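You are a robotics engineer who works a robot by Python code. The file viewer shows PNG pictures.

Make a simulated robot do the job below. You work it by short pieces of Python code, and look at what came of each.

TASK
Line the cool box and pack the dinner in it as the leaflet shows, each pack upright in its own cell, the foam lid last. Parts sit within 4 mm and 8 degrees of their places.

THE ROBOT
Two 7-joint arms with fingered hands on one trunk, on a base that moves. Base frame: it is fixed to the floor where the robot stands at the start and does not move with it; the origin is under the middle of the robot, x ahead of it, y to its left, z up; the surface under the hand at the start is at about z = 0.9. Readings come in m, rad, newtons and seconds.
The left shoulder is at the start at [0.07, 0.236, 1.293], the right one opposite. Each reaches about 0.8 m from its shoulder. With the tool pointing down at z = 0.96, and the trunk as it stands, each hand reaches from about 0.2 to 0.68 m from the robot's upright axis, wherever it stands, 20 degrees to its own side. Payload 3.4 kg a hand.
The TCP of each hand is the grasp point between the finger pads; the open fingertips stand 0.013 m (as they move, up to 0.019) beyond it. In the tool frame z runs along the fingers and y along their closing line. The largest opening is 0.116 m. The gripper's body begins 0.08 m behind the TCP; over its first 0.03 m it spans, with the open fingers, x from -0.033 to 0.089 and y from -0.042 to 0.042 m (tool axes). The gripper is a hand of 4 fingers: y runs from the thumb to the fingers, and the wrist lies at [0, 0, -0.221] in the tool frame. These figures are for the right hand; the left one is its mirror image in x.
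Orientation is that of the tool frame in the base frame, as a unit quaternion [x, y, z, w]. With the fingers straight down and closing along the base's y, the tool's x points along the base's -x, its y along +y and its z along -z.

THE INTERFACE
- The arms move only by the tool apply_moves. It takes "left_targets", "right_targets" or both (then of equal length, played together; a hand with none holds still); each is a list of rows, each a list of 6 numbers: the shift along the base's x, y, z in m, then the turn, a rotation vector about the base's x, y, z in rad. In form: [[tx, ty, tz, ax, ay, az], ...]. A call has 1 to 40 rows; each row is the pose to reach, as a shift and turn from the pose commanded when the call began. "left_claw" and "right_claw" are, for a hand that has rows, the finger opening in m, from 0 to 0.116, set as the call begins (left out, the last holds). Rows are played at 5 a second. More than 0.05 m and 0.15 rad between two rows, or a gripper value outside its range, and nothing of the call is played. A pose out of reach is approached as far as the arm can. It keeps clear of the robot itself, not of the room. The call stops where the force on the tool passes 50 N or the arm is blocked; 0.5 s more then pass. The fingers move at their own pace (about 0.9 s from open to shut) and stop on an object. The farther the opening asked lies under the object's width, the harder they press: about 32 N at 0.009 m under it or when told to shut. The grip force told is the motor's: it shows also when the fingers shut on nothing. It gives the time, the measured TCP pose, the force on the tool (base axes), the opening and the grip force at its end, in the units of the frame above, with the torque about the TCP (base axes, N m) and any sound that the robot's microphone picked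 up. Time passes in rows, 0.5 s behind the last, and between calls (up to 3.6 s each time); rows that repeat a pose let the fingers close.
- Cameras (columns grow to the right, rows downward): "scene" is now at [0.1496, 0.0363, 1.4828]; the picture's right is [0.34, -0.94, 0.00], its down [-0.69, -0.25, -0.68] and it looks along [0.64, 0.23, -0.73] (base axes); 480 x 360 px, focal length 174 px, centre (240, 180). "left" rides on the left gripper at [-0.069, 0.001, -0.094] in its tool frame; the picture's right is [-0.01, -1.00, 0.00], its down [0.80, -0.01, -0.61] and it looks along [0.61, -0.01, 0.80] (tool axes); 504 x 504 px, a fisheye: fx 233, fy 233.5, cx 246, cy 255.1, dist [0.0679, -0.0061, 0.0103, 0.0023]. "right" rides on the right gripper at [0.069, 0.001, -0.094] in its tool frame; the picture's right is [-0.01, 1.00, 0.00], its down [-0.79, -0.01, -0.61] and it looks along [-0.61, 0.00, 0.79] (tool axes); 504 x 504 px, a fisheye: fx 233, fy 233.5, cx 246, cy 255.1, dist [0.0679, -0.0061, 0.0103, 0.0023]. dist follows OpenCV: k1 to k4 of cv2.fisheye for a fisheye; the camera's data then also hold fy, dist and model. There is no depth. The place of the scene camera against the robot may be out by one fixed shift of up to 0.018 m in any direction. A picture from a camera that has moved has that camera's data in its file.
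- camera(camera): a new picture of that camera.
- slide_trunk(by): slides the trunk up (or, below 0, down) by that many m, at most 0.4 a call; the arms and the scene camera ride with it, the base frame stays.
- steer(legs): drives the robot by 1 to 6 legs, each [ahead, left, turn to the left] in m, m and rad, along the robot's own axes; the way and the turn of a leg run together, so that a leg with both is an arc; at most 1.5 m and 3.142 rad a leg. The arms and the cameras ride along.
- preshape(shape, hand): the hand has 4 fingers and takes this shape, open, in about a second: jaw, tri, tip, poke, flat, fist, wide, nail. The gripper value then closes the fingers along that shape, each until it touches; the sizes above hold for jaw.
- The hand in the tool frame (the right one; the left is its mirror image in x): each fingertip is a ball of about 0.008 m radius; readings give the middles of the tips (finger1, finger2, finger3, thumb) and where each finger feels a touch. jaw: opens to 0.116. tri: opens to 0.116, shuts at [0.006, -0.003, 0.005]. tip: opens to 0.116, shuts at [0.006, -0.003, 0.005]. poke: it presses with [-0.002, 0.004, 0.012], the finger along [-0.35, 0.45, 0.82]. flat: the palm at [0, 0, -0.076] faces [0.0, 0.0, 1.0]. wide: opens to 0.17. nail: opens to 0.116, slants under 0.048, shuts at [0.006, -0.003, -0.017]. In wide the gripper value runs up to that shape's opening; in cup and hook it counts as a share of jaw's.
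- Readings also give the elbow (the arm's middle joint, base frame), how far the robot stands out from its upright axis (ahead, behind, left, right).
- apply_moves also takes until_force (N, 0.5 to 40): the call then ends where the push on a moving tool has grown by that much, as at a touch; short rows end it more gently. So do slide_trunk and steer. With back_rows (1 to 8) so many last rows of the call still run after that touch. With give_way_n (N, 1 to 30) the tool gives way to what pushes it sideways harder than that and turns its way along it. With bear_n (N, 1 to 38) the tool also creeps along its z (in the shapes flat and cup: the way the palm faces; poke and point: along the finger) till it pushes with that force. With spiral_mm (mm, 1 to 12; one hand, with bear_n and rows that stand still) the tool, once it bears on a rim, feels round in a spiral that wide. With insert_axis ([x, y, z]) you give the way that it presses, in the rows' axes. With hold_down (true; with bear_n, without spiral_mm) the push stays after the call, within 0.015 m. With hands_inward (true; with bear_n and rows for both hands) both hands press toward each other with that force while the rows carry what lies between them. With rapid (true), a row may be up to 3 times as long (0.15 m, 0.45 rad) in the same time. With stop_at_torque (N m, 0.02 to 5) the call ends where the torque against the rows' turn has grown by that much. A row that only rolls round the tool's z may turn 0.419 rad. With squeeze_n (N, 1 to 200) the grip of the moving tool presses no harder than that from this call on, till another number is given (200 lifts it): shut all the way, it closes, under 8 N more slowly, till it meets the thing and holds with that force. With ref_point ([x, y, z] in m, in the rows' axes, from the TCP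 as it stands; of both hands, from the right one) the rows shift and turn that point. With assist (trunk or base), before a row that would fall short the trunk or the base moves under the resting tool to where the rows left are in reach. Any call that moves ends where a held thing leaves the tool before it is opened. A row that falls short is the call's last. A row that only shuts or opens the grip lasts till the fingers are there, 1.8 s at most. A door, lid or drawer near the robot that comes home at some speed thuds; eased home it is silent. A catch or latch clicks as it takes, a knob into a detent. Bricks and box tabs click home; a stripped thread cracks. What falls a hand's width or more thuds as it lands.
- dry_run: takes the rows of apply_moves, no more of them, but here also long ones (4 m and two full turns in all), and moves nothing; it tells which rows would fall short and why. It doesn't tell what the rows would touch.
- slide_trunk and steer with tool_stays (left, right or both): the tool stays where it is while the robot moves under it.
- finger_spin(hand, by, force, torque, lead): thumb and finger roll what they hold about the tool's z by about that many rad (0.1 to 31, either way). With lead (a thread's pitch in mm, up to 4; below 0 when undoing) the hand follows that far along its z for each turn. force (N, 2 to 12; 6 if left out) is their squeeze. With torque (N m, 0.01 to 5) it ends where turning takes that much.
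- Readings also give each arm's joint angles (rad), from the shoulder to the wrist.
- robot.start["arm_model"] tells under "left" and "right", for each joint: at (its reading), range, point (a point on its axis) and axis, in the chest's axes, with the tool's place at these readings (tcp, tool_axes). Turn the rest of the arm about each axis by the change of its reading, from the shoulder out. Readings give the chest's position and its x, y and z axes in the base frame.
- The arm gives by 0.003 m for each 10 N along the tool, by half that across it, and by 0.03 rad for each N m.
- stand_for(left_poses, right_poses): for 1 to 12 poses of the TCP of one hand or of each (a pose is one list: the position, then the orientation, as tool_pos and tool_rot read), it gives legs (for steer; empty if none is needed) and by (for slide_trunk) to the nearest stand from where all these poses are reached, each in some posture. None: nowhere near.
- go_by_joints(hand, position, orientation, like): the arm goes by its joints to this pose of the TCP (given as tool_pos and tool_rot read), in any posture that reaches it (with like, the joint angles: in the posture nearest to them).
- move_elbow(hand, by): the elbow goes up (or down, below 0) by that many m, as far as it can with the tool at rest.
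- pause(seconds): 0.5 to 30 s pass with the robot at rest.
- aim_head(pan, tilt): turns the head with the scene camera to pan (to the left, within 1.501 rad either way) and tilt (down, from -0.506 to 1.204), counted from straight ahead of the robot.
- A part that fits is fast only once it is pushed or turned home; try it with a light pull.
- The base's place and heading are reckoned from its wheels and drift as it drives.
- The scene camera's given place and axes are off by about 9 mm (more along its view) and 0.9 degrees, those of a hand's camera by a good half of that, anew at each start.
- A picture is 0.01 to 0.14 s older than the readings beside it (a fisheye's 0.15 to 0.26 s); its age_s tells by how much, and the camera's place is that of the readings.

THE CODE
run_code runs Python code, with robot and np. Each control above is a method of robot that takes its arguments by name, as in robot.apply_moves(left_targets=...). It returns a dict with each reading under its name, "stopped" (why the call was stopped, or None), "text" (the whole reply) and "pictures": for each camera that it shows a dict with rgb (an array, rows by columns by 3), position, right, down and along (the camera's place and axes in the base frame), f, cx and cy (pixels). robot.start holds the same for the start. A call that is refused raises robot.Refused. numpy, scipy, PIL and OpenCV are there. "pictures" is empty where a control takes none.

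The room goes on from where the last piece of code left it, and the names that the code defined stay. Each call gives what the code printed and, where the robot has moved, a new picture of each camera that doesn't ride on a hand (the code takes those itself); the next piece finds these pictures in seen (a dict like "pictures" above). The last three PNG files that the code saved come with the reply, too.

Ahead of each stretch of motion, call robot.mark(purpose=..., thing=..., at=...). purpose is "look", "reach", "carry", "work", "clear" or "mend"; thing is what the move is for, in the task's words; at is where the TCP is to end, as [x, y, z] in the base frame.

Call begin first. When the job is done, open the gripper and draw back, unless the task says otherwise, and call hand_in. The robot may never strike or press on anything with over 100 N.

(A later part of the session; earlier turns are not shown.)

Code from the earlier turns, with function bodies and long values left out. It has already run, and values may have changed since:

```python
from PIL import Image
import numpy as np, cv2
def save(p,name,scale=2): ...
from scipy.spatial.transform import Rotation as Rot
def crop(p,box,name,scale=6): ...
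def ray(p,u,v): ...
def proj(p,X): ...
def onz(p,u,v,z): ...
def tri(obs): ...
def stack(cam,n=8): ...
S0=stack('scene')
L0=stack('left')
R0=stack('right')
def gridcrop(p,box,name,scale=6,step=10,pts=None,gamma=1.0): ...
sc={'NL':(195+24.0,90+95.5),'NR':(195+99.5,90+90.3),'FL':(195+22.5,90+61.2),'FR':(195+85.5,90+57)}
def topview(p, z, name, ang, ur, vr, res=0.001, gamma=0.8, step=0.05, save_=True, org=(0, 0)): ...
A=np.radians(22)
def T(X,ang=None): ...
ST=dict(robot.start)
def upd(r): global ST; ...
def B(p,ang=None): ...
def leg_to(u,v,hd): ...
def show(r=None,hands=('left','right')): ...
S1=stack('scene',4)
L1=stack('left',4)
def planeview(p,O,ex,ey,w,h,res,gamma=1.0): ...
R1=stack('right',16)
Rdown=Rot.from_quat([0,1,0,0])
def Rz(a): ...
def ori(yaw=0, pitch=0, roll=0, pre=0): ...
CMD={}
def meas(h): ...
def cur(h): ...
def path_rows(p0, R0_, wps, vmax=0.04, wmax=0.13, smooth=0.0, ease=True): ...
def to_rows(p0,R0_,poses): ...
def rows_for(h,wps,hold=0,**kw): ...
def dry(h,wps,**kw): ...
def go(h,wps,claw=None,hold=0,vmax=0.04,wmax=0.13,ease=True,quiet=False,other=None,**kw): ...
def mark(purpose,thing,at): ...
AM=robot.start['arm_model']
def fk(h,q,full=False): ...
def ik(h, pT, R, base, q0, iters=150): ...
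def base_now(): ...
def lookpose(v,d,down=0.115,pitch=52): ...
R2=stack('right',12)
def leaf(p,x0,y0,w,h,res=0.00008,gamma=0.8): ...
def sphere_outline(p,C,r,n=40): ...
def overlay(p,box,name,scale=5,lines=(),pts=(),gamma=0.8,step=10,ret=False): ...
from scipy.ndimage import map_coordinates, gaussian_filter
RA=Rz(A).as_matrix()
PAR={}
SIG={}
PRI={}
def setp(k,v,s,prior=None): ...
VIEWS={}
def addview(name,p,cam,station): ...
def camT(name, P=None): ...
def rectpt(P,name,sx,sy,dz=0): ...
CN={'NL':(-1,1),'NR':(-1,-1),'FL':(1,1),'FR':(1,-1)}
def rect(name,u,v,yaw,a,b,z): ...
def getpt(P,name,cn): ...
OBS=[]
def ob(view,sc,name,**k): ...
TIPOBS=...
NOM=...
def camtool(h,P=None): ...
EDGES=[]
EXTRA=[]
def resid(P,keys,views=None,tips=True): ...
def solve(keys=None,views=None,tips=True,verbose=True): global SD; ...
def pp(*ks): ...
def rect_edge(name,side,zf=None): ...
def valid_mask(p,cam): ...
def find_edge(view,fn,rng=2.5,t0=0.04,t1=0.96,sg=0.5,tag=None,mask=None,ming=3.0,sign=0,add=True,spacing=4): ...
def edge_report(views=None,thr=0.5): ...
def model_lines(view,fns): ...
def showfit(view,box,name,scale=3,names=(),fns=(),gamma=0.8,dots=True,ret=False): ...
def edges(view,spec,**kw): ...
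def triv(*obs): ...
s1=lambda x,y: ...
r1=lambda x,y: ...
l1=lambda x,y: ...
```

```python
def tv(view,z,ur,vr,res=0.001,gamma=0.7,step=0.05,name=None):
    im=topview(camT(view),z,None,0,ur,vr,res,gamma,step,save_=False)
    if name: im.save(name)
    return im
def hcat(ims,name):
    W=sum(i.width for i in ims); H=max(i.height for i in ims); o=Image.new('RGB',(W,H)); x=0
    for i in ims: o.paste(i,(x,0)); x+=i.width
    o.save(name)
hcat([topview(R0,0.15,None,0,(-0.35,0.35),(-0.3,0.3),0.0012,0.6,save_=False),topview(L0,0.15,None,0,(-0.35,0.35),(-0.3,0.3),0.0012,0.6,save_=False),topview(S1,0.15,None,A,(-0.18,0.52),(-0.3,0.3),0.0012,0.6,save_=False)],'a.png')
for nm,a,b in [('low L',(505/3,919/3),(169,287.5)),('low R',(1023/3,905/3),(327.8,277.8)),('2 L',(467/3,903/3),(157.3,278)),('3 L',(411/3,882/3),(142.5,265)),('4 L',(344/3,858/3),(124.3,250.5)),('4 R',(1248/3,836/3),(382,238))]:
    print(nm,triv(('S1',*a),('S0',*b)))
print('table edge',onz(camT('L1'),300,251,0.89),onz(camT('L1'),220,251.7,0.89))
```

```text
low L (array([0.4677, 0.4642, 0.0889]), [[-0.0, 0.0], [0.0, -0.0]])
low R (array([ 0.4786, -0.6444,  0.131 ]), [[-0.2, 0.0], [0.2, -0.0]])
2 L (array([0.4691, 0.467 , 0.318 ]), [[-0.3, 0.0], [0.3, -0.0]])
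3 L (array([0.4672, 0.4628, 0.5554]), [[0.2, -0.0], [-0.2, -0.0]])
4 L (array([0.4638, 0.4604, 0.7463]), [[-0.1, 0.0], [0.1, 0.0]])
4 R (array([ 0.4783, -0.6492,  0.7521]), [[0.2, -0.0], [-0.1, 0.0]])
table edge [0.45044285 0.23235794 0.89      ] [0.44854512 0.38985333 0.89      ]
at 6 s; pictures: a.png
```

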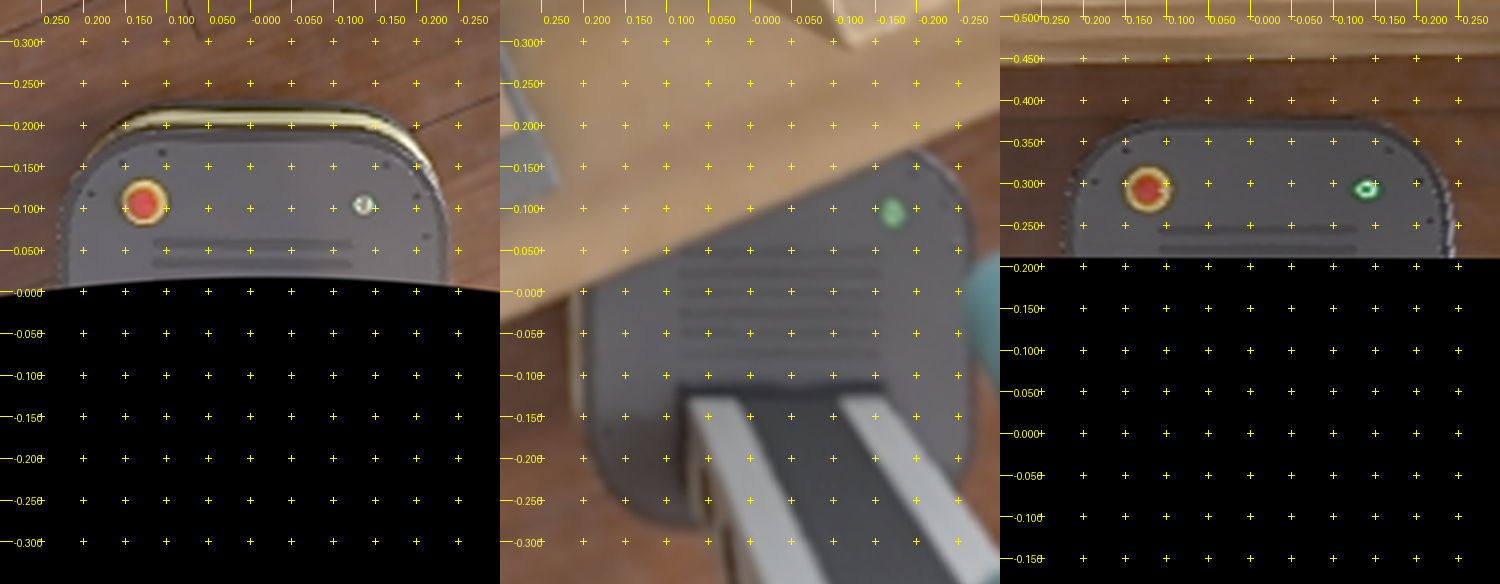

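```python
def ikpath(h,wps,base,q0,start=None,verbose=True):
    q=np.array(q0,float); lim=np.array(AM[h]['range'])
    pos,Rt=fk(h,q); Rb=Rz(A+np.radians(base[2])); p0=B([base[0],base[1],base[3]])+Rb.apply(pos); R0_=Rb*Rot.from_matrix(Rt)
    res=[]
    for nm,p,R in wps:
        worst=0
        for pp_,RR in path_rows(p0,R0_,[(B(p),R)],vmax=0.06,wmax=0.25,ease=False):
            q,e=ik(h,T(pp_),RR,base,q,40); worst=max(worst,e)
        p0,R0_=B(p),R; _,_,pts,_=fk(h,q,True)
        el=T(B([base[0],base[1],base[3]])+Rb.apply(pts[3]))
        res.append(worst)
        if verbose: print('  %-8s err %.4f worst %.4f reach %.3f'%(nm,e,worst,np.linalg.norm(pts[5]-pts[1])),q.round(2),'elbow',el.round(2))
    return q,res
LW=[('W1up',(0.728,0.44,1.16),ori(1)),('W1',(0.728,0.44,1.023),ori(1)),('W1up',(0.728,0.44,1.16),ori(1)),('Fup',(0.585,-0.08,1.16),ori(94)),('F',(0.575,-0.08,1.05),ori(94)),
 ('W2up',(0.912,0.318,1.16),ori(91)),('W2',(0.912,0.318,1.023),ori(91)),('Bup',(0.74,-0.07,1.16),ori(94)),('B',(0.749,-0.07,1.05),ori(94)),
 ('SAup',(0.8,0.304,1.16),ori(1)),('SA',(0.8,0.304,1.023),ori(1)),('Rup',(0.67,-0.19,1.16),ori(4)),('R',(0.67,-0.198,1.05),ori(4)),('Lup',(0.653,0.04,1.16),ori(4))]
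for base in [(0.145,0.11,-55,1.292),(0.15,0.16,-55,1.33),(0.15,0.14,-65,1.33)]:
    print(base); ikpath('left',LW,base,ST['left_joint angles'])
```

```text
(0.145, 0.11, -55, 1.292)
  W1up     err 0.0001 worst 0.0001 reach 0.441 [ 1.29  2.47 -1.31  1.61 -1.35  1.64 -1.41] elbow [0.42 0.45 1.35]
  W1       err 0.0000 worst 0.0000 reach 0.435 [ 1.43  2.43 -1.72  1.65 -1.48  1.33 -1.39] elbow [0.43 0.46 1.31]
  W1up     err 0.0001 worst 0.0001 reach 0.441 [ 1.3   2.47 -1.31  1.61 -1.36  1.65 -1.41] elbow [0.42 0.45 1.35]
  Fup      err 0.0000 worst 0.0001 reach 0.354 [ 1.35  1.08 -1.03  2.03 -1.51  1.92  1.97] elbow [0.65 0.2  1.27]
  F        err 0.0001 worst 0.0001 reach 0.337 [ 1.14  1.12 -1.16  2.1  -1.72  1.67  1.97] elbow [0.64 0.22 1.24]
  W2up     err 0.0002 worst 0.0002 reach 0.559 [ 1.19  1.54 -0.73  0.74 -1.92  1.87  0.12] elbow [0.62 0.32 1.3 ]
  W2       err 0.0001 worst 0.0002 reach 0.554 [ 0.85  1.61 -1.13  0.8  -1.36  1.39  0.16] elbow [0.61 0.33 1.29]
  Bup      err 0.0002 worst 0.0002 reach 0.457 [ 1.37  1.09 -1.04  1.53 -1.68  1.93  1.42] elbow [0.65 0.2  1.28]
  B        err 0.0001 worst 0.0001 reach 0.456 [ 1.17  1.13 -1.11  1.53 -1.74  1.66  1.39] elbow [0.65 0.22 1.25]
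  SAup     err 0.0000 worst 0.0001 reach 0.449 [ 1.2   2.1  -1.15  1.57 -1.39  1.67 -1.07] elbow [0.52 0.42 1.35]
  SA       err 0.0001 worst 0.0001 reach 0.443 [ 1.21  2.06 -1.55  1.61 -1.41  1.27 -1.07] elbow [0.53 0.42 1.33]
  Rup      err 0.0000 worst 0.0002 reach 0.490 [ 1.49  0.71 -1.16  1.33 -1.72  1.9   0.04] elbow [0.63 0.1  1.29]
  R        err 0.0001 worst 0.0001 reach 0.488 [ 1.3   0.72 -1.23  1.34 -1.8   1.69  0.03] elbow [0.63 0.1  1.24]
  Lup      err 0.0001 worst 0.0001 reach 0.328 [ 1.3   1.6  -1.    2.14 -1.4   1.81  0.02] elbow [0.61 0.33 1.3 ]
(0.15, 0.16, -55, 1.33)
  W1up     err 0.0001 worst 0.0002 reach 0.404 [ 1.25  2.47 -1.39  1.8  -1.33  1.5  -1.25] elbow [0.43 0.5  1.4 ]
  W1       err 0.0001 worst 0.0001 reach 0.410 [ 1.34  2.36 -1.8   1.77 -1.48  1.16 -1.22] elbow [0.45 0.5  1.36]
  W1up     err 0.0001 worst 0.0001 reach 0.404 [ 1.25  2.47 -1.39  1.8  -1.34  1.5  -1.25] elbow [0.43 0.5  1.4 ]
  Fup      err 0.0002 worst 0.0002 reach 0.384 [ 1.25  0.89 -1.03  1.9  -1.67  1.91  1.96] elbow [0.65 0.2  1.28]
  F        err 0.0001 worst 0.0001 reach 0.380 [ 1.05  0.91 -1.14  1.92 -1.86  1.68  1.95] elbow [0.64 0.22 1.25]
  W2up     err 0.0000 worst 0.0002 reach 0.540 [ 1.01  1.6  -0.85  0.95 -1.65  1.71  0.32] elbow [0.62 0.38 1.34]
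  W2       err 0.0002 worst 0.0002 reach 0.544 [ 0.8   1.55 -1.14  0.9  -1.37  1.31  0.3 ] elbow [0.62 0.37 1.32]
  Bup      err 0.0001 worst 0.0002 reach 0.478 [ 1.25  0.91 -0.94  1.4  -1.84  1.9   1.42] elbow [0.65 0.21 1.29]
  B        err 0.0001 worst 0.0001 reach 0.486 [ 1.06  0.91 -1.    1.36 -1.9   1.66  1.37] elbow [0.64 0.22 1.25]
  SAup     err 0.0000 worst 0.0001 reach 0.428 [ 0.97  2.09 -1.11  1.68 -1.3   1.47 -0.94] elbow [0.54 0.45 1.4 ]
  SA       err 0.0001 worst 0.0001 reach 0.433 [ 0.93  1.95 -1.44  1.65 -1.36  1.09 -0.93] elbow [0.56 0.44 1.38]
  Rup      err 0.0000 worst 0.0002 reach 0.522 [ 1.41  0.51 -1.08  1.1  -1.89  1.86 -0.03] elbow [0.61 0.1  1.3 ]
  R        err 0.0002 worst 0.0002 reach 0.529 [ 1.24  0.48 -1.14  1.05 -1.96  1.65 -0.06] elbow [0.61 0.1  1.26]
  Lup      err 0.0001 worst 0.0001 reach 0.343 [ 1.07  1.4  -0.87  2.08 -1.54  1.79  0.11] elbow [0.64 0.34 1.31]
(0.15, 0.14, -65, 1.33)
  W1up     err 0.0329 worst 0.0329 reach 0.462 [ 1.7   2.51 -1.38  1.5  -1.69  1.88 -1.45] elbow [0.47 0.44 1.31]
  W1       err 0.0001 worst 0.0431 reach 0.435 [ 1.07  2.51 -1.94  1.64 -1.12  0.91 -1.51] elbow [0.48 0.42 1.42]
  W1up     err 0.0001 worst 0.0001 reach 0.430 [-0.22  2.51 -1.88  1.67  0.48  0.97 -2.55] elbow [0.57 0.23 1.53]
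  Fup      err 0.0001 worst 0.1466 reach 0.328 [-0.37  2.05  0.38  2.14 -1.2   1.31  1.9 ] elbow [0.64 0.21 1.45]
  F        err 0.0000 worst 0.0000 reach 0.324 [-0.68  2.13  0.33  2.16 -1.41  0.99  2.03] elbow [0.65 0.17 1.43]
  W2up     err 0.0002 worst 0.0002 reach 0.542 [ 0.58  2.   -1.14  0.93 -0.97  1.41  0.12] elbow [0.61 0.32 1.41]
  W2       err 0.0002 worst 0.0002 reach 0.546 [ 0.66  1.8  -1.49  0.88 -0.86  1.12  0.07] elbow [0.63 0.31 1.36]
  Bup      err 0.0001 worst 0.0002 reach 0.432 [ 0.8   1.25 -0.49  1.66 -1.77  1.93  1.46] elbow [0.66 0.21 1.28]
  B        err 0.0002 worst 0.0002 reach 0.441 [ 0.57  1.25 -0.55  1.62 -1.83  1.63  1.41] elbow [0.65 0.22 1.26]
  SAup     err 0.0000 worst 0.0001 reach 0.431 [ 0.87  2.41 -1.34  1.67 -1.08  1.28 -1.17] elbow [0.52 0.39 1.45]
  SA       err 0.0001 worst 0.0001 reach 0.437 [ 0.92  2.21 -1.67  1.64 -1.17  0.95 -1.14] elbow [0.56 0.38 1.41]
  Rup      err 0.0000 worst 0.0002 reach 0.466 [ 1.23  0.9  -0.92  1.48 -1.83  1.92  0.09] elbow [0.65 0.1  1.28]
  R        err 0.0001 worst 0.0001 reach 0.473 [ 1.04  0.89 -0.99  1.43 -1.91  1.68  0.07] elbow [0.64 0.1  1.25]
  Lup      err 0.0001 worst 0.0002 reach 0.302 [ 0.9   1.97 -0.85  2.25 -1.32  1.49 -0.  ] elbow [0.6  0.34 1.4 ]
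at 6 s; pictures: none, as the robot has not moved
```

```python
def drive(u,v,hd,**kw):
    r=upd(robot.steer(legs=[leg_to(u,v,A+np.radians(hd))],**kw)); CMD.clear()
    extra=[l for l in r['text'].split('\n') if not any(l.startswith(k) for k in ['clock','left_','right_','trunk travel','robot x','stands out','chest','head pan'])]
    print(extra); show(r); return r
mark('reach','long foam wall',(0.713,0.009,1.158))
drive(0.15,0.15,-50)
upd(robot.aim_head(pan=0.72,tilt=0.9))
S2=stack('scene',4);L2=stack('left',6);R3=stack('right',4)
addview('S2',S2,'scene','2');addview('L2',L2,'left','2');addview('R3',R3,'right','2')
showfit('S2',(0,60,480,330),'a.png',3,['rim','floor','deck','lid','matL','matR'])
showfit('L2',(0,0,504,380),'b.png',3,['rim','floor','deck','matL'])
save(R3,'c.png',2)
```

```text
[]
t 8.7 stopped: None
left T [0.7141 0.0015 1.1578] F [0.0, 1.0, -0.4] M [-0.02, 0.01, 0.01] open 0.1157 grip 0.1 q [1.342, 1.108, -1.007, 1.707, -1.628, 1.937, -1.011]
right T [ 0.5751 -0.4267  1.1406] F [0.9, -0.4, 0.3] M [0.0, 0.0, 0.0] open 0.1157 grip 0.1 q [1.885, 0.131, -2.119, 1.19, -2.028, 0.838, 2.974]
base T [0.1476 0.1541] hd -28.99 chest z 1.2916
noise 1.0806435690411942
noise 1.7532978259015013
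noise 5.079733834838437
at 10 s; pictures: scene, a.png, b.png, c.png
```

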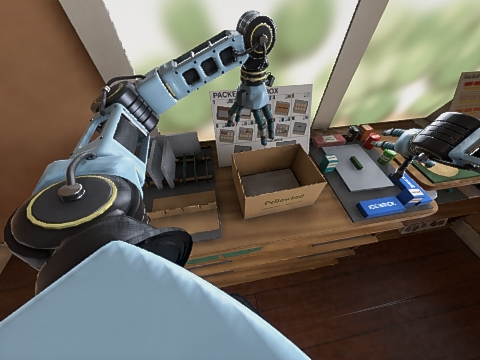

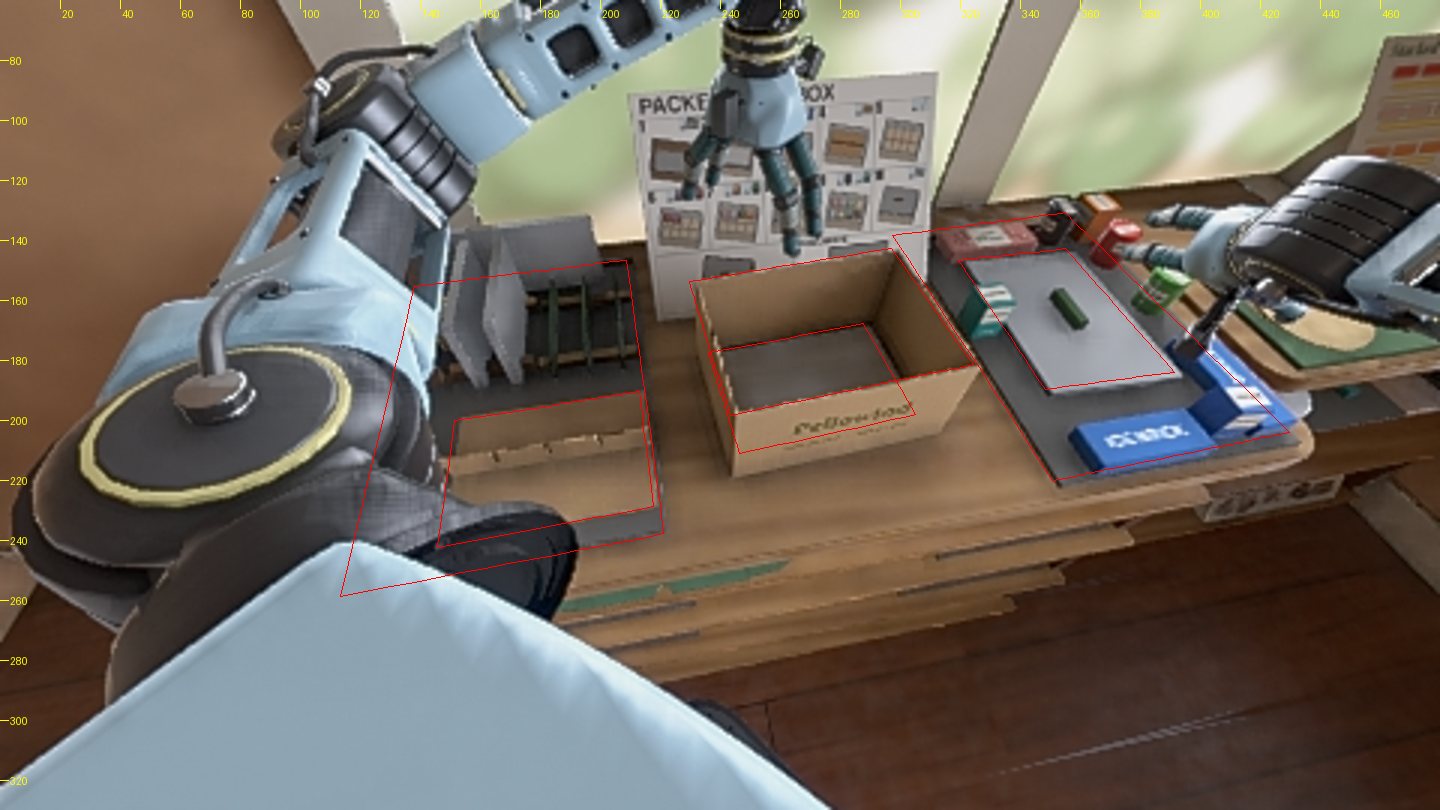

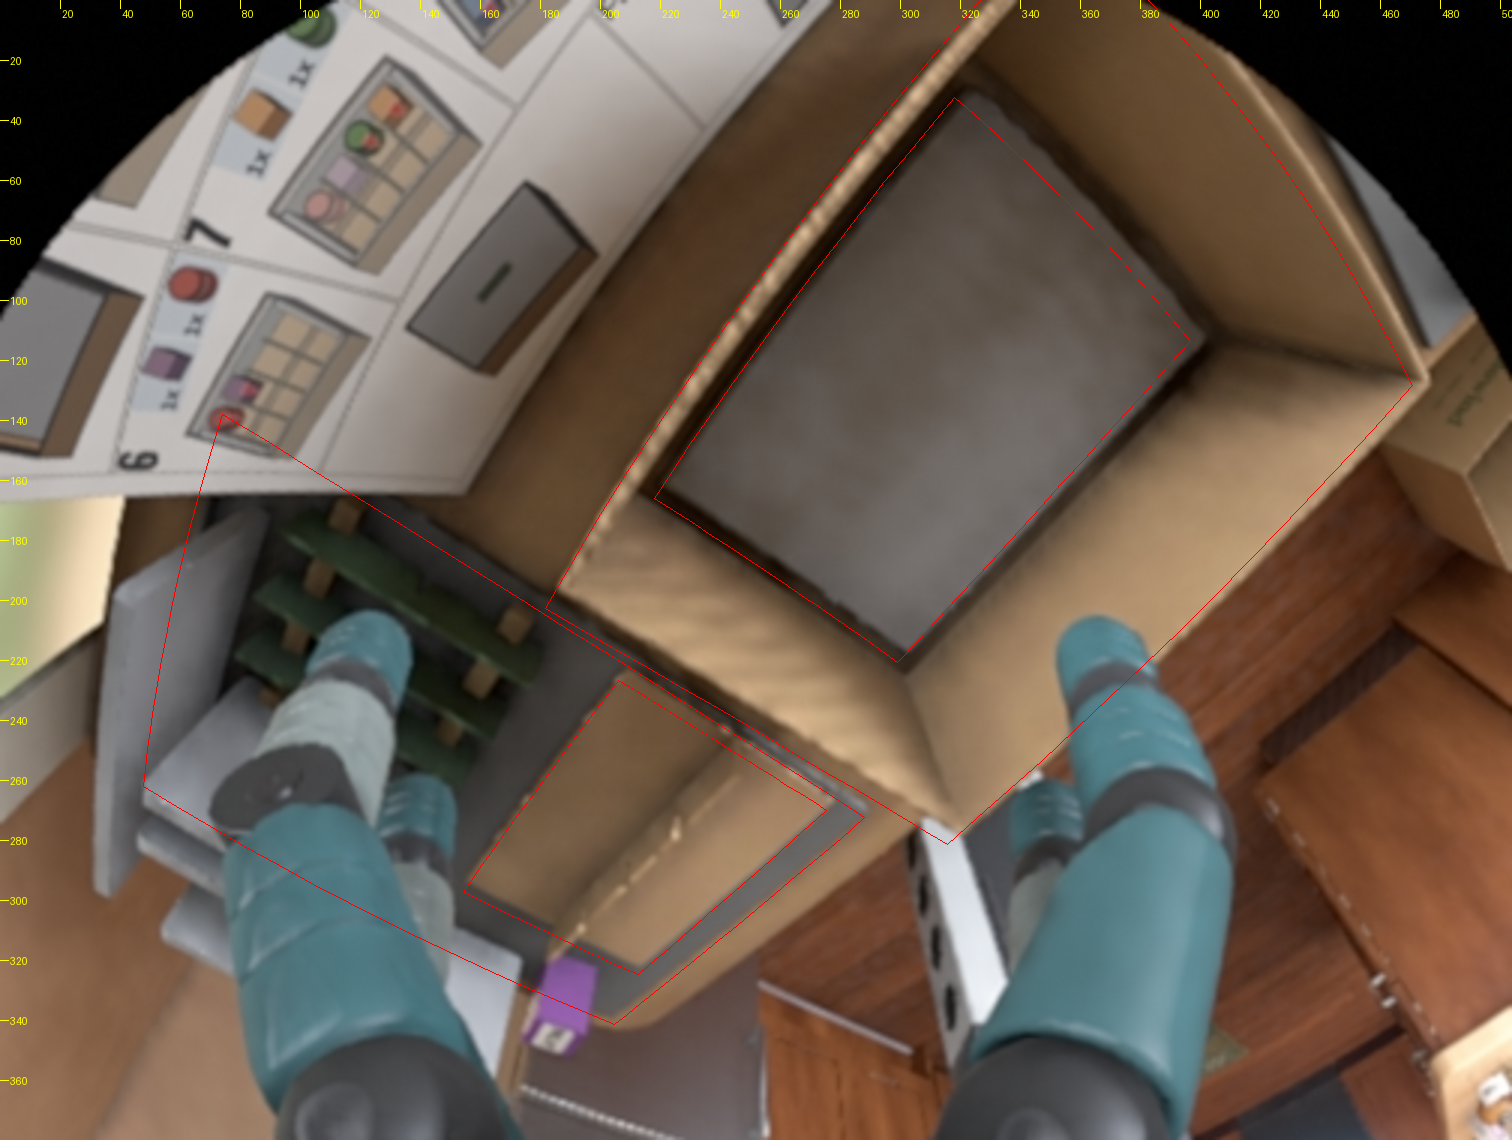

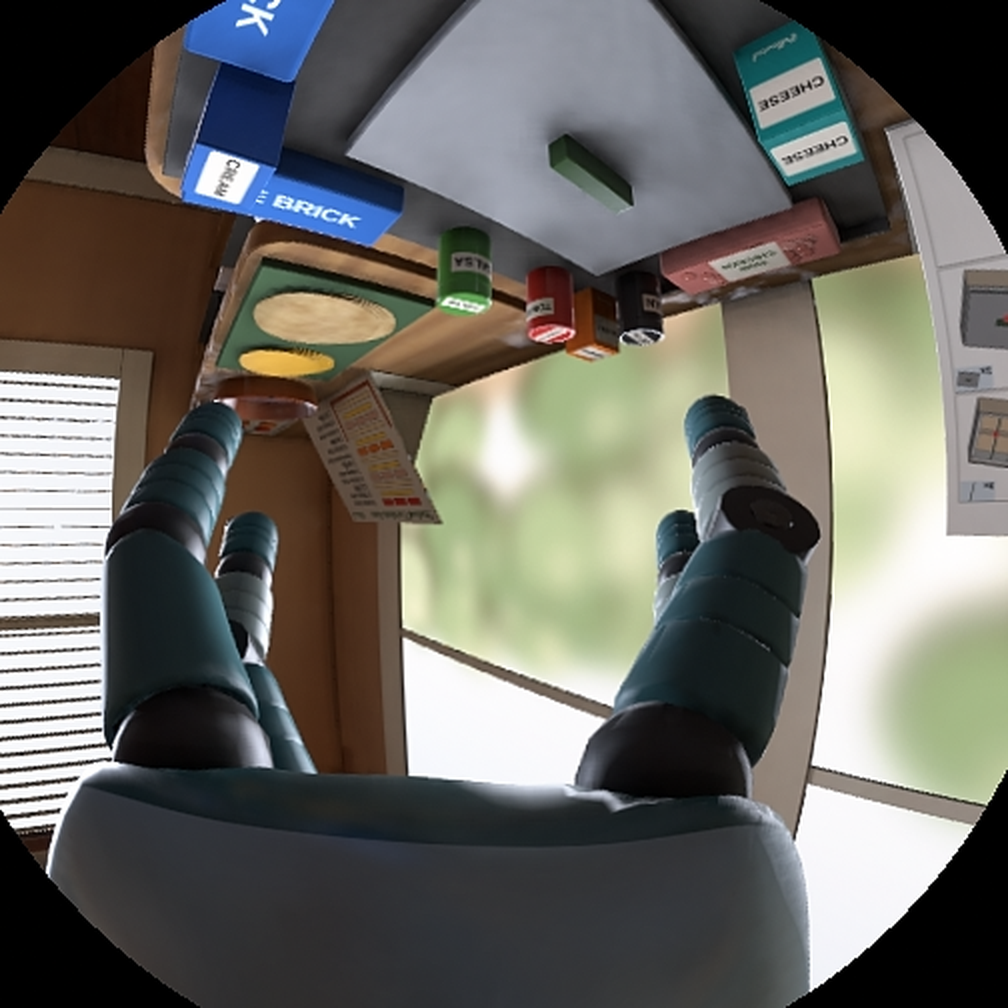

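```python
ob('L2',3,'floor',NR=(1208,335),NL=(903,652),FL=(659,489)); ob('L2',3,'rim',NR=(1434,380),FL=(557,591),NL=(955,833))
ob('R3',2,'lid',NR=(346,153),FR=(597,275))
ob('S2',3,'rim',NR=(982,366+180),FR=(896,250+180),FL=(694,284+180),NL=(737,417+180)); ob('S2',3,'matR',NL=(1058,487+180)); ob('S2',3,'lid',NL=(1052,392+180),NR=(1180,376+180)); ob('S2',3,'boxbot',NL=(735,477+180),NR=(941,434+180))
solve()
setp('wt',[0.004],0.001)
def rim_edge(side,inner,name='rim'):
    def fn(P,t):
        Q={'x':P[name].copy()}
        if inner: Q['x'][3:5]-=2*P['wt'][0]
        return rect_edge('x',side)(Q,t)
    return fn
def rim_edges(view,spec,name='rim',**kw):
    for s in spec:
        k=dict(kw)
        if isinstance(s,tuple): k.update(t0=s[1],t1=s[2]); s=s[0]
        find_edge(view,rim_edge(s[0],s[1]=='i',name),tag=name+s,**k)
EXTRA[:]=[lambda P:(P['rim'][:3]-P['floor'][:3])/np.array([0.0002,0.0002,0.001])]
for it in range(2):
    edges('L2',dict(floor='NFLR',deck=['F','N'])); edges('R3',dict(lid=[('N',0.05,0.6),'R',('F',0.05,0.7)])); edges('S2',dict(lid=['N','R',('L',0.05,0.45)],floor=[('F',0.05,0.9)],deck=[('F',0.05,0.9)]))
    rim_edges('L2',[('No',0.03,0.45),('Fo',0.3,0.95),('Ro',0.05,0.4),('Lo',0.5,0.95)],rng=1.8); rim_edges('R1',['No','Lo','Ro'],rng=1.5)
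    rim_edges('L1',[('Li',0.3,0.9),('No',0.8,0.98)],rng=2); rim_edges('L0',[('Li',0.15,0.7)],rng=2)
    OBS[:]=[o if o[1] not in('rim','boxbot') else o[:4]+(1.2,) for o in OBS]
    solve()
edge_report()
pp('cam_left','cam_right','cam_scene','st_0','st_2','rim','floor','wt','deck','lid','tablez','tipz')
showfit('L2',(170,0,490,290),'b.png',4,['floor'],[rim_edge(s,i) for s in 'NFLR' for i in (0,1)])
```

```text
n 936 median|r| 0.14 rms 0.48
n 1446 median|r| 0.17 rms 0.43
n 1475 median|r| 0.17 rms 0.42
L2 floorF 38 0.4 0.74
cam_left [ 3.  -0.4 -5.2  2.8 -9.6  0. ] +- [0.5 0.7 0.9 2.2 2.  1.8]
cam_right [ 7.9  0.6 -1.9 -2.6  6.4 -2.6] +- [0.4 0.7 0.7 1.8 1.6 1.7]
cam_scene [-16.7  -0.7   6.4   6.9  10.   -0.4] +- [1.8 2.4 1.3 3.4 2.3 1.8]
st_0 [0.8 1.9 6.1] +- [0.7 0.8 1.4]
st_2 [ 1.3  7.7 13.4] +- [0.8 0.8 1.6]
rim [ 661.9  -75.9   75.4  198.3  266.3 1034.6] +- [0.7 0.7 2.2 0.6 0.8 1.2]
floor [661.9 -75.8  74.9 158.5 228.5 916.4] +- [0.7 0.7 2.3 0.6 0.8 1.5]
wt [2.9] +- [0.6]
deck [604.  255.4  26.8 159.1 229.6 912.1] +- [0.8 0.7 2.3 0.5 0.9 1.6]
lid [ 725.7 -473.8  -14.   257.6  187.8  917.7] +- [1.4 1.7 3.2 1.1 0.9 1.5]
tablez [902.] +- [2.2]
tipz [ 5.2 66. ] +- [1.  0.3]
at 10 s; pictures: b.png
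```

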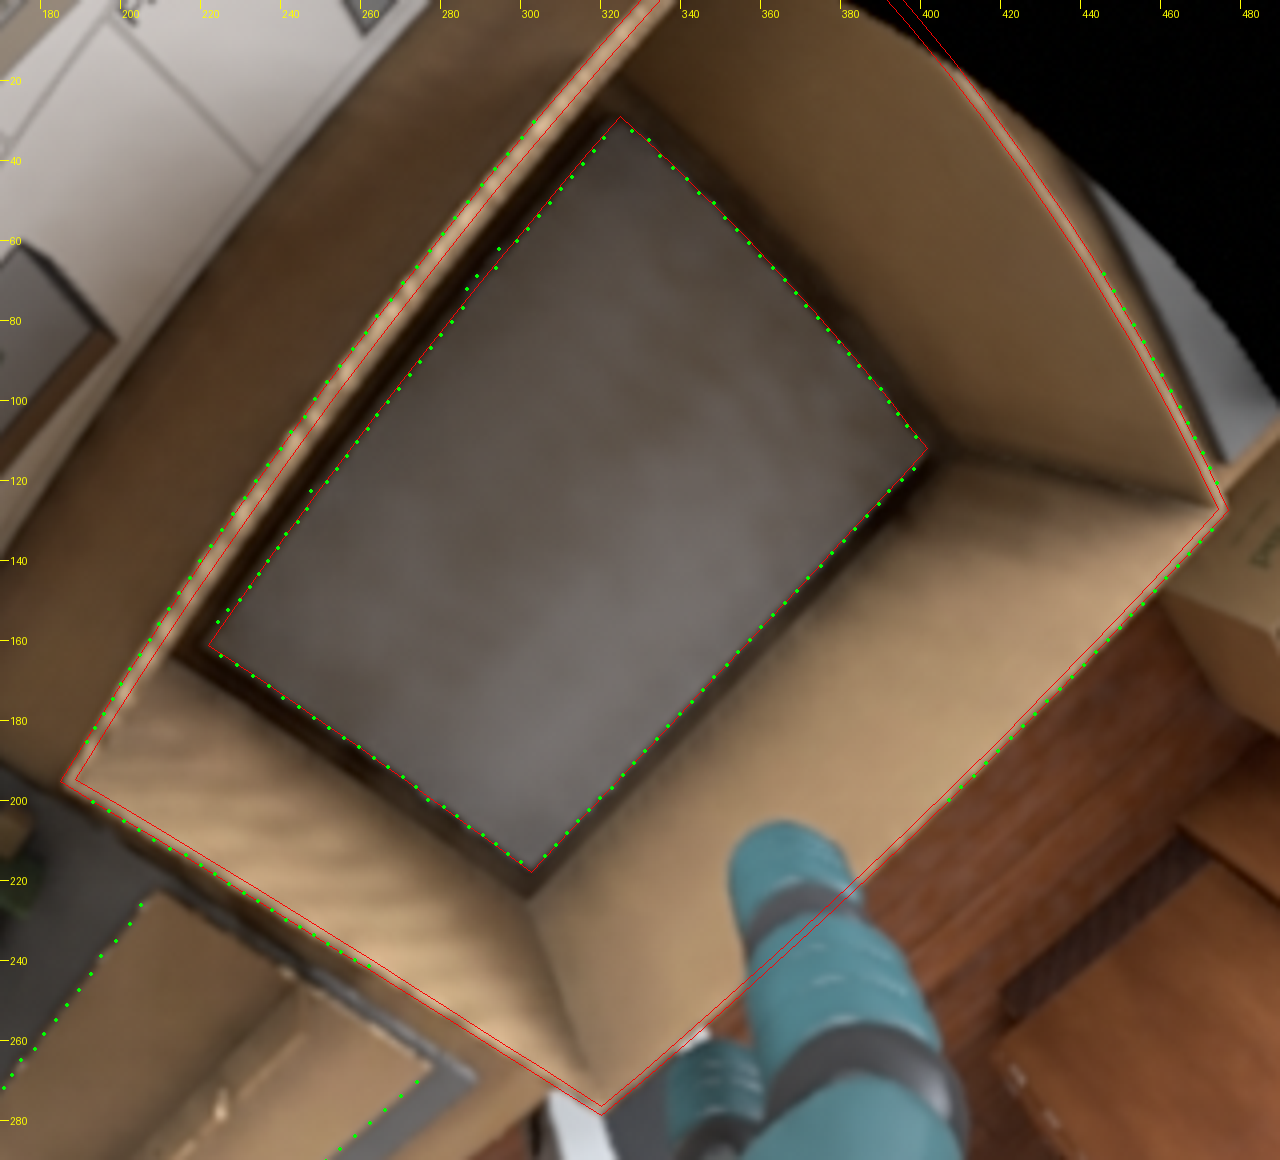

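```python
STN='2'
PIV=np.array([0.65,-0.08,0])
def stZ():
    s=PAR['st_'+STN]; return Rz(s[2]).as_matrix(),np.array([s[0],s[1],0])
def T(X):
    Z,t=stZ(); return Z@(RA.T@np.asarray(X,float)-PIV)+PIV+t
def B(p):
    Z,t=stZ(); return RA@(Z.T@(np.asarray(p,float)-PIV-t)+PIV)
def Tv(X): return stZ()[0]@RA.T@np.asarray(X,float)
def Bv(X): return RA@stZ()[0].T@np.asarray(X,float)
def AA(): return A-PAR['st_'+STN][2]
def ori(yaw=0,pitch=0,roll=0,pre=0):
    return Rz(AA()+np.radians(yaw))*Rot.from_rotvec([0,-np.radians(pitch),0])*Rot.from_rotvec([np.radians(roll),0,0])*Rz(np.radians(pre))*Rdown
def extra_text(r): return [l for l in r['text'].split('\n') if not any(l.startswith(k) for k in ['clock','left_','right_','trunk travel','robot x','stands out','chest','head pan'])]
def show(r=None,hands=('left','right')):
    r=r or ST
    print('t',r.get('clock'),'stopped:',r.get('stopped'))
    for h in hands:
        print(h,'T',T(r[h+'_tool_pos']).round(4),'F',Tv(r[h+'_ft_force']).round(1),'M',Tv(r[h+'_moment']).round(2),'open',r[h+'_opening'],'grip',r[h+'_grip_force'],'q',np.round(r[h+'_joint angles'],2))
    x,y,hh=r['robot x, y, heading']; print('base',T([x,y,0])[:2].round(4),'hd',round(np.degrees(hh-AA()),2),'chest z',r['chest position'][2])
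def go(h,wps,claw=None,hold=0,vmax=0.04,wmax=0.13,ease=True,quiet=False,other=None,**kw):
    rows,poses=rows_for(h,wps,hold=hold,vmax=vmax,wmax=wmax,ease=ease)
    args={h+'_targets':rows}
    if claw is not None: args[h+'_claw']=claw
    o='left' if h=='right' else 'right'
    if other is not None:
        rows2,poses2=rows_for(o,other['wps'],vmax=other.get('vmax',0.04),wmax=0.13)
        n=max(len(rows),len(rows2)); rows+= [rows[-1]]*(n-len(rows)); rows2+=[rows2[-1]]*(n-len(rows2))
        args[h+'_targets']=rows; args[o+'_targets']=rows2
        if other.get('claw') is not None: args[o+'_claw']=other['claw']
    assert len(rows)<=40,len(rows)
    r=upd(robot.apply_moves(**args,**kw))
    for hh,ps in [(h,poses)]+([(o,poses2)] if other is not None else []):
        err=np.linalg.norm(meas(hh)[0]-ps[-1][0])
        if r['stopped'] or err>0.006 or 'bear_n' in kw or 'give_way_n' in kw: CMD.pop(hh,None)
        else: CMD[hh]=ps[-1]
        if not quiet: print(hh,'err mm',(1000*Tv(meas(hh)[0]-ps[-1][0])).round(1),'deg',np.degrees(Tv((meas(hh)[1]*ps[-1][1].inv()).as_rotvec())).round(2))
    if not quiet:
        ex=[l for l in extra_text(r) if 'joints allow' not in l]
        if ex: print(ex)
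        show(r,hands=(h,) if other is None else ('left','right'))
    return r
def toolcam(h,p):
    # tool pose (base frame) from the camera pose that came with a picture
    o,M=NOM[h]; Mc=np.array([p['right'],p['down'],p['along']]).T; U,_,Vt=np.linalg.svd(Mc); Mc=U@Vt
    Rt=Mc@M.T; return np.array(p['position'])-Rt@o,Rot.from_matrix(Rt)
def snap(cam,name,n=4):
    ps=[robot.camera(camera=cam)['pictures'][cam] for _ in range(n)]
    p=dict(ps[-1]); p['rgb']=np.mean([np.asarray(q['rgb'],float) for q in ps[1:] or ps],0)
    addview(name,p,cam,STN)
    if cam!='scene':
        tp,R=toolcam(cam,p); VIEWS[name]['tips']=ST[cam+'_fingertips']
        if cam in CMD: print(name,'tool by cam',T(tp).round(4),'vs cmd mm',(1000*Tv(tp-CMD[cam][0])).round(1),'deg',np.degrees(Tv((R*CMD[cam][1].inv()).as_rotvec())).round(2))
        else: print(name,'tool by cam',T(tp).round(4))
    return p
wl=[((0.75,0.44,1.11),ori(1))]
wr=[((0.43,-0.33,1.15),ori(55,45))]
dry('left',[((0.74,0.3,1.135),ori(-15))]+wl+[((0.728,0.44,1.023),ori(1)),((0.728,0.44,1.16),ori(1))]); dry('right',wr)
```

```text
18 rows: every row is in reach
left fingertips at the last pose, as now bent (base frame): [[0.51, 0.742, 1.156], [0.475, 0.727, 1.156], [0.525, 0.605, 1.156], [0.56, 0.62, 1.156]]
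16 rows: every row is in reach
right fingertips at the last pose, as now bent (base frame): [[0.452, -0.146, 1.134], [0.458, -0.12, 1.161], [0.586, -0.151, 1.161], [0.58, -0.177, 1.134]]
at 10 s; pictures: scene
```

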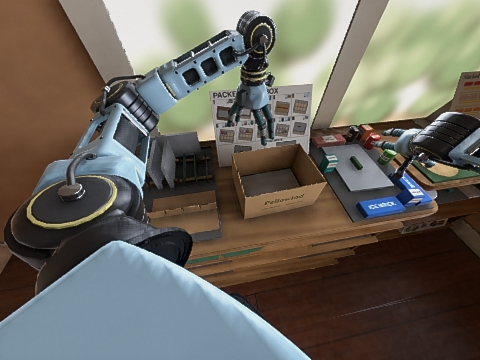

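```python
mark('reach','long foam wall',(0.75,0.44,1.11))
go('left',wl,claw=0.045,other=dict(wps=wr))
L3=snap('left','L3');R4=snap('right','R4')
rect('W1',0.728,0.44,1,0.256,0.012,1.024); rect('W2',0.912,0.318,1,0.012,0.256,1.024); rect('SA',0.80,0.305,1,0.158,0.012,1.024); rect('SB',0.80,0.353,1,0.158,0.012,1.024)
showfit('L3',(0,0,504,400),'a.png',3,['W1','W2','SA','SB','deck','rim'])
showfit('R4',(0,0,504,400),'b.png',3,['rim','floor','deck','lid'])
print(ST['left_fingertips'])
```

```text
left err mm [-2.3 -1.4  1.7] deg [ 0.32 -0.17 -0.22]
right err mm [0.9 1.3 0. ] deg [ 0.36  0.01 -0.04]
t 14.7 stopped: None
left T [0.7477 0.4386 1.1117] F [-0.   0.5  0. ] M [ 0.   -0.02 -0.01] open 0.0449 grip 0.1 q [ 1.26  2.29 -1.37  1.73 -1.38  1.5  -1.23]
right T [ 0.4309 -0.3287  1.15  ] F [-0.4  0.1  0.2] M [ 0.04 -0.01 -0.01] open 0.1157 grip 0.0 q [ 1.56  0.6  -1.51  1.11 -0.83  1.43  0.21]
base [0.1457 0.1551] hd -50.22 chest z 1.2952
L3 tool by cam [0.748  0.4389 1.1111] vs cmd mm [-2.  -1.1  1.1] deg [ 0.26 -0.1  -0.29]
R4 tool by cam [ 0.4303 -0.33    1.1501] vs cmd mm [ 0.3 -0.   0.1] deg [0.04 0.03 0.02]
[[-0.0191, 0.0295, 0.005], [0.0196, 0.0299, 0.0047], [0.0187, -0.0303, 0.0046], [-0.0194, -0.0312, 0.0039]]
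at 15 s; pictures: scene, a.png, b.png
```

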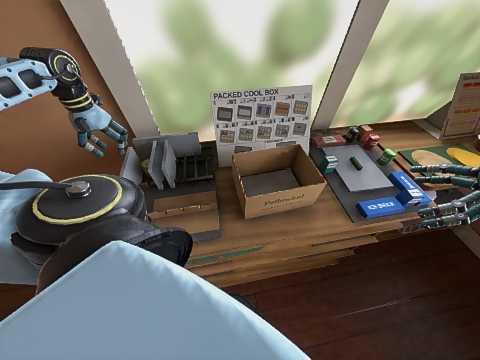

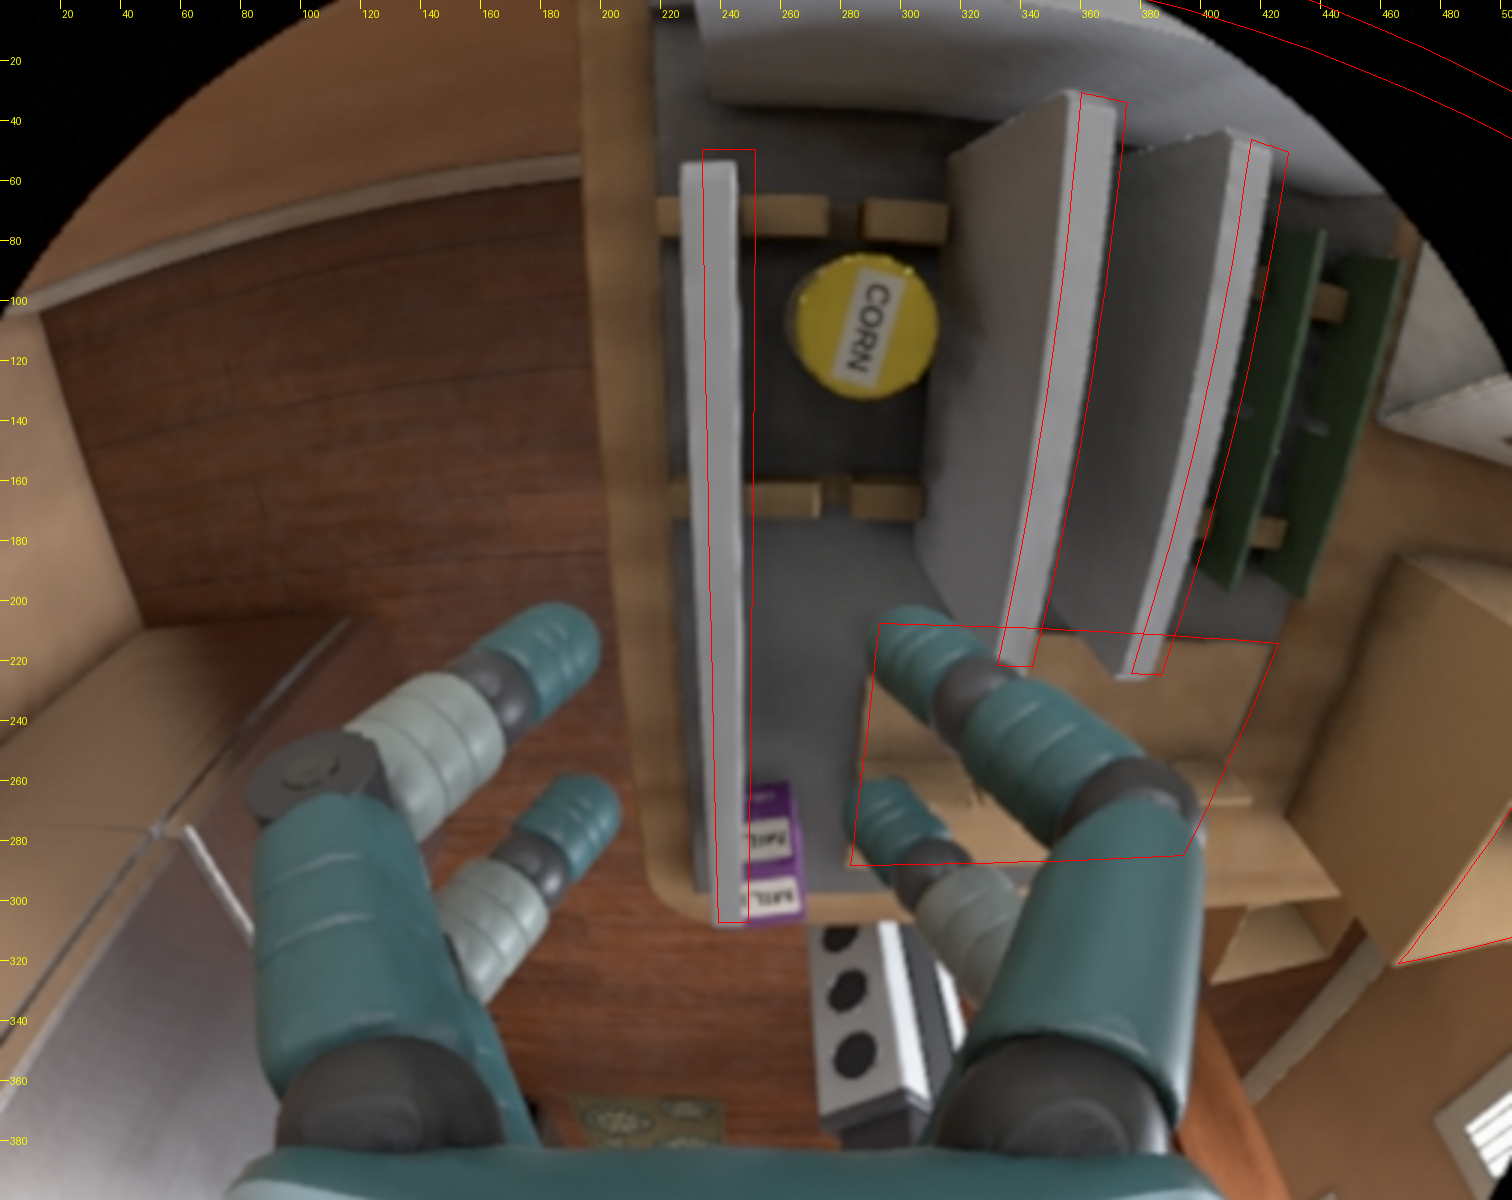

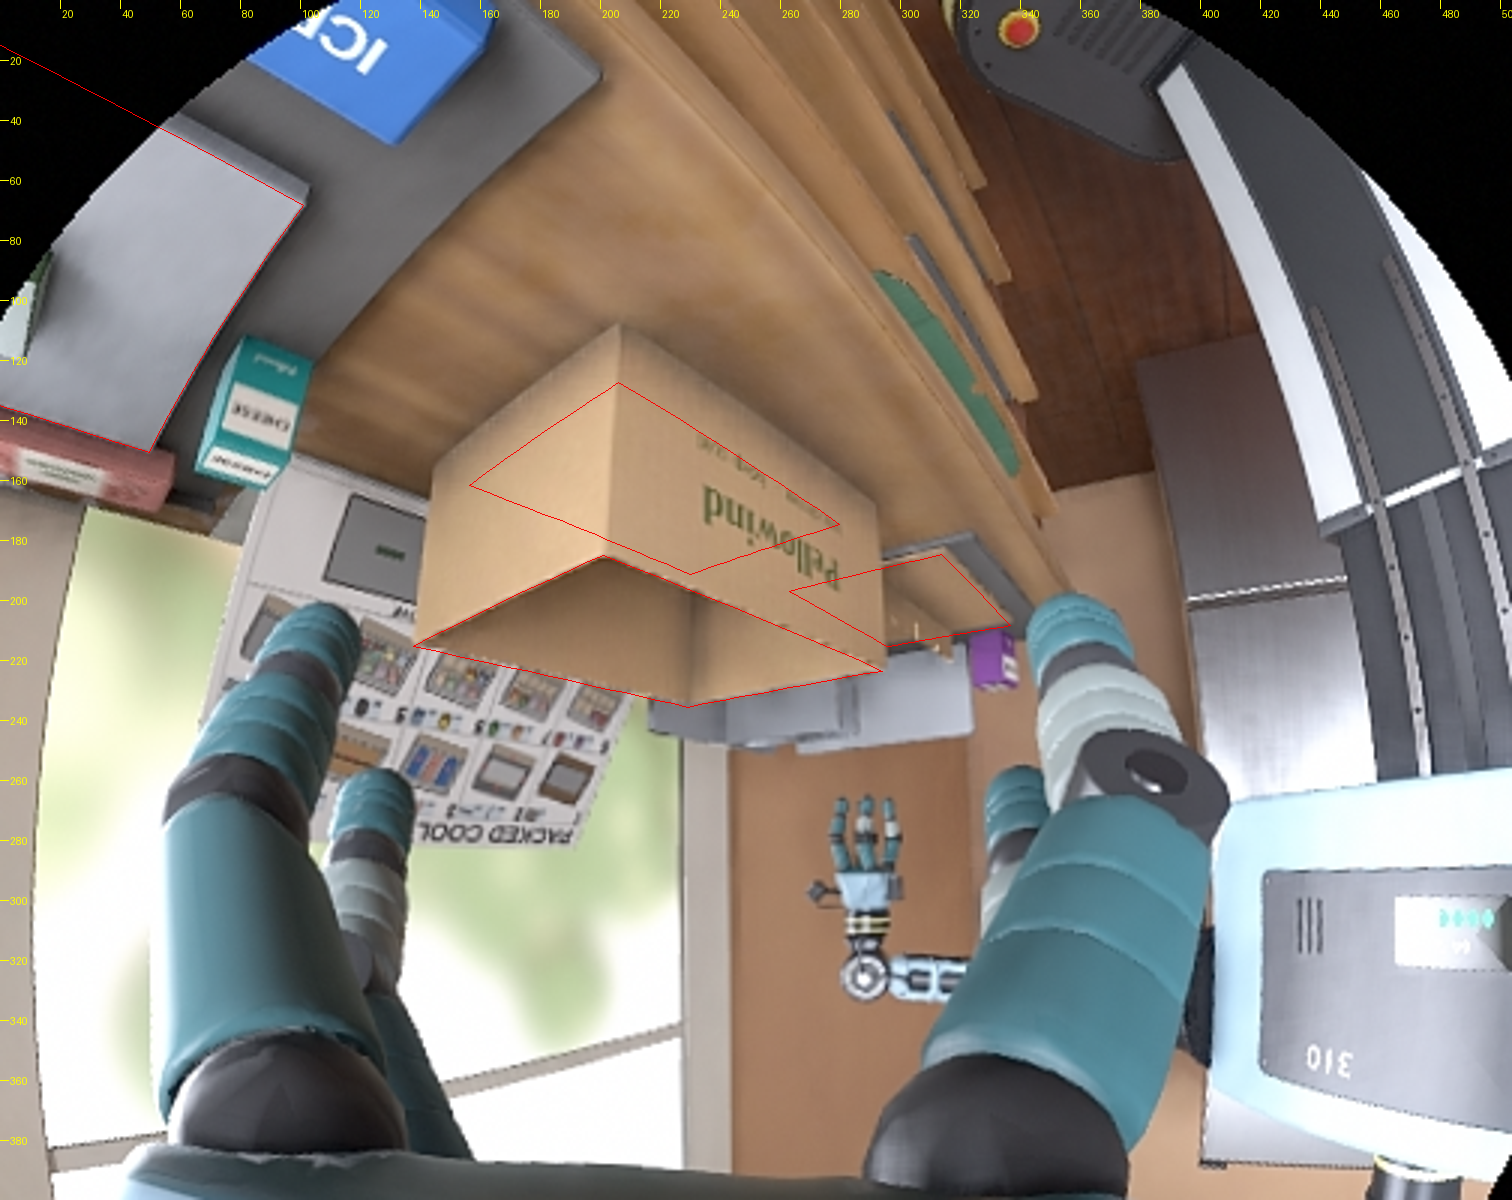

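```python
ob('L3',3,'W1',FL=(681,161),FR=(737,160),NL=(713,927),NR=(745,927)); ob('L3',3,'SB',FL=(1070,90),FR=(1115,101)); ob('L3',3,'SA',FL=(1231,129),FR=(1272,143))
ob('L1',1,'W1',NL=(154.5,215.5),NR=(164,215.3)); ob('L1',1,'SB',NL=(225,93),NR=(238,93)); ob('L1',1,'SA',NL=(276,92.5),NR=(289.5,93))
ob('R1',1,'SA',FR=(416.5,247),FL=(421.5,247),NR=(445.8,173)); ob('R1',1,'SB',FL=(437,246.5),NR=(462.5,175.5)); ob('R1',1,'W1',FR=(466.5,238.3)); ob('R1',1,'W2',NL=(458.7,252.7),FL=(456.8,257))
ob('L2',3,'W2',FR=(114,597),FL=(94,889))
ob('R4',3,'rim',NR=(605,555),FR=(414,647),FL=(689,707),NL=(884,672)); ob('R4',3,'boxbot',NR=(619,323),NL=(877,506),FR=(434,468)); ob('R4',3,'lid',NL=(304,205),FL=(149,453)); ob('R4',3,'W1',NR=(973,733)); ob('L3',3,'rim',NL=(1396,965))
EXTRA[1:]=[lambda P:np.array([P['W1'][5]-P['SA'][5],P['SB'][5]-P['SA'][5],P['W2'][5]-P['SA'][5],P['W1'][3]-P['W2'][4],P['W1'][4]-P['W2'][3],P['W1'][4]-P['SA'][4],P['SB'][4]-P['SA'][4],P['SB'][3]-P['SA'][3]])/0.0004]
solve()
for it in range(2):
    edges('L3',dict(W1=['L',('R',0.3,0.95),'F'],SB=[('R',0.15,0.95),('L',0.15,0.95),'F'],SA=[('L',0.1,0.95),('R',0.1,0.95)]),rng=2)
    edges('L1',dict(W1=[('L',0.05,0.7)],SB=[('L',0.05,0.5)],SA=[('R',0.05,0.5)]),rng=2)
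    edges('R1',dict(SA=['L'],SB=['L'],W1=[('L',0.35,0.95)],W2=[('F',0.55,0.95)]),rng=2)
    edges('L2',dict(W2=['F']),rng=2); edges('R4',dict(lid=[('L',0.05,0.95),('F',0.6,0.95)]),rng=1.5)
    rim_edges('R4',['Fo','Lo'],rng=1.5)
    solve()
edge_report()
pp('cam_left','cam_right','st_2','rim','floor','wt','W1','W2','SA','SB','tipz')
showfit('L3',(200,0,440,330),'a.png',3,['W1','W2','SA','SB'])
q=camtool('left')
def onplane(p,u,v,n,d0):
    d=ray(p,u,v); o=np.array(p['position']); n=np.array(n,float); return o+d*(d0-o@n)/(d@n)
for nm,px in dict(tip=(555,640),dip=(495,695),pip=(335,795),pipout=(247,790),tipR=(910,643),dipR=(975,700),pipR=(1125,820),pipRout=(1203,835)).items(): print(nm,onplane(q,px[0]/3,px[1]/3,[1,0,0],-0.019).round(4))
```

```text
n 1553 median|r| 0.17 rms 0.43
n 2009 median|r| 0.15 rms 0.4
n 2008 median|r| 0.15 rms 0.4
L2 floorF 38 0.33 0.75
R1 rimRo 32 0.55 0.2
cam_left [ 2.9 -0.5 -5.2  2.5 -9.4 -0.7] +- [0.4 0.6 0.8 1.8 1.4 1.3]
cam_right [ 8.1  0.5 -1.8 -2.8  5.2 -3.3] +- [0.4 0.6 0.6 1.3 1.3 1.1]
st_2 [ 1.6  6.6 12. ] +- [0.6 0.5 1.2]
rim [ 661.9  -76.8   75.5  199.   267.  1033.7] +- [0.6 0.5 1.8 0.4 0.5 0.9]
floor [661.7 -76.8  74.9 159.1 229.2 914.9] +- [0.6 0.5 1.9 0.5 0.6 1.1]
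wt [3.1] +- [0.5]
W1 [ 727.2  441.7   29.3  253.4   12.9 1026.2] +- [0.8 0.6 2.3 0.9 0.2 1.1]
W2 [ 906.6  317.8   25.8   12.9  253.3 1025.9] +- [0.9 1.5 4.3 0.4 1.  1.1]
SA [ 802.9  309.3   27.   155.9   12.4 1026. ] +- [0.7 0.5 3.4 0.8 0.2 1. ]
SB [ 801.8  354.3   26.1  155.9   12.2 1026. ] +- [0.7 0.5 3.1 0.8 0.2 1. ]
tipz [ 5.3 66. ] +- [0.9 0.3]
tip [-0.019   0.03    0.0075]
dip [-0.019   0.0353 -0.0103]
pip [-0.019   0.0509 -0.0345]
pipout [-0.019   0.0661 -0.034 ]
tipR [-0.019  -0.0306  0.0073]
dipR [-0.019  -0.0372 -0.0107]
pipR [-0.019 -0.05  -0.038]
pipRout [-0.019  -0.0604 -0.0411]
at 15 s; pictures: a.png
```

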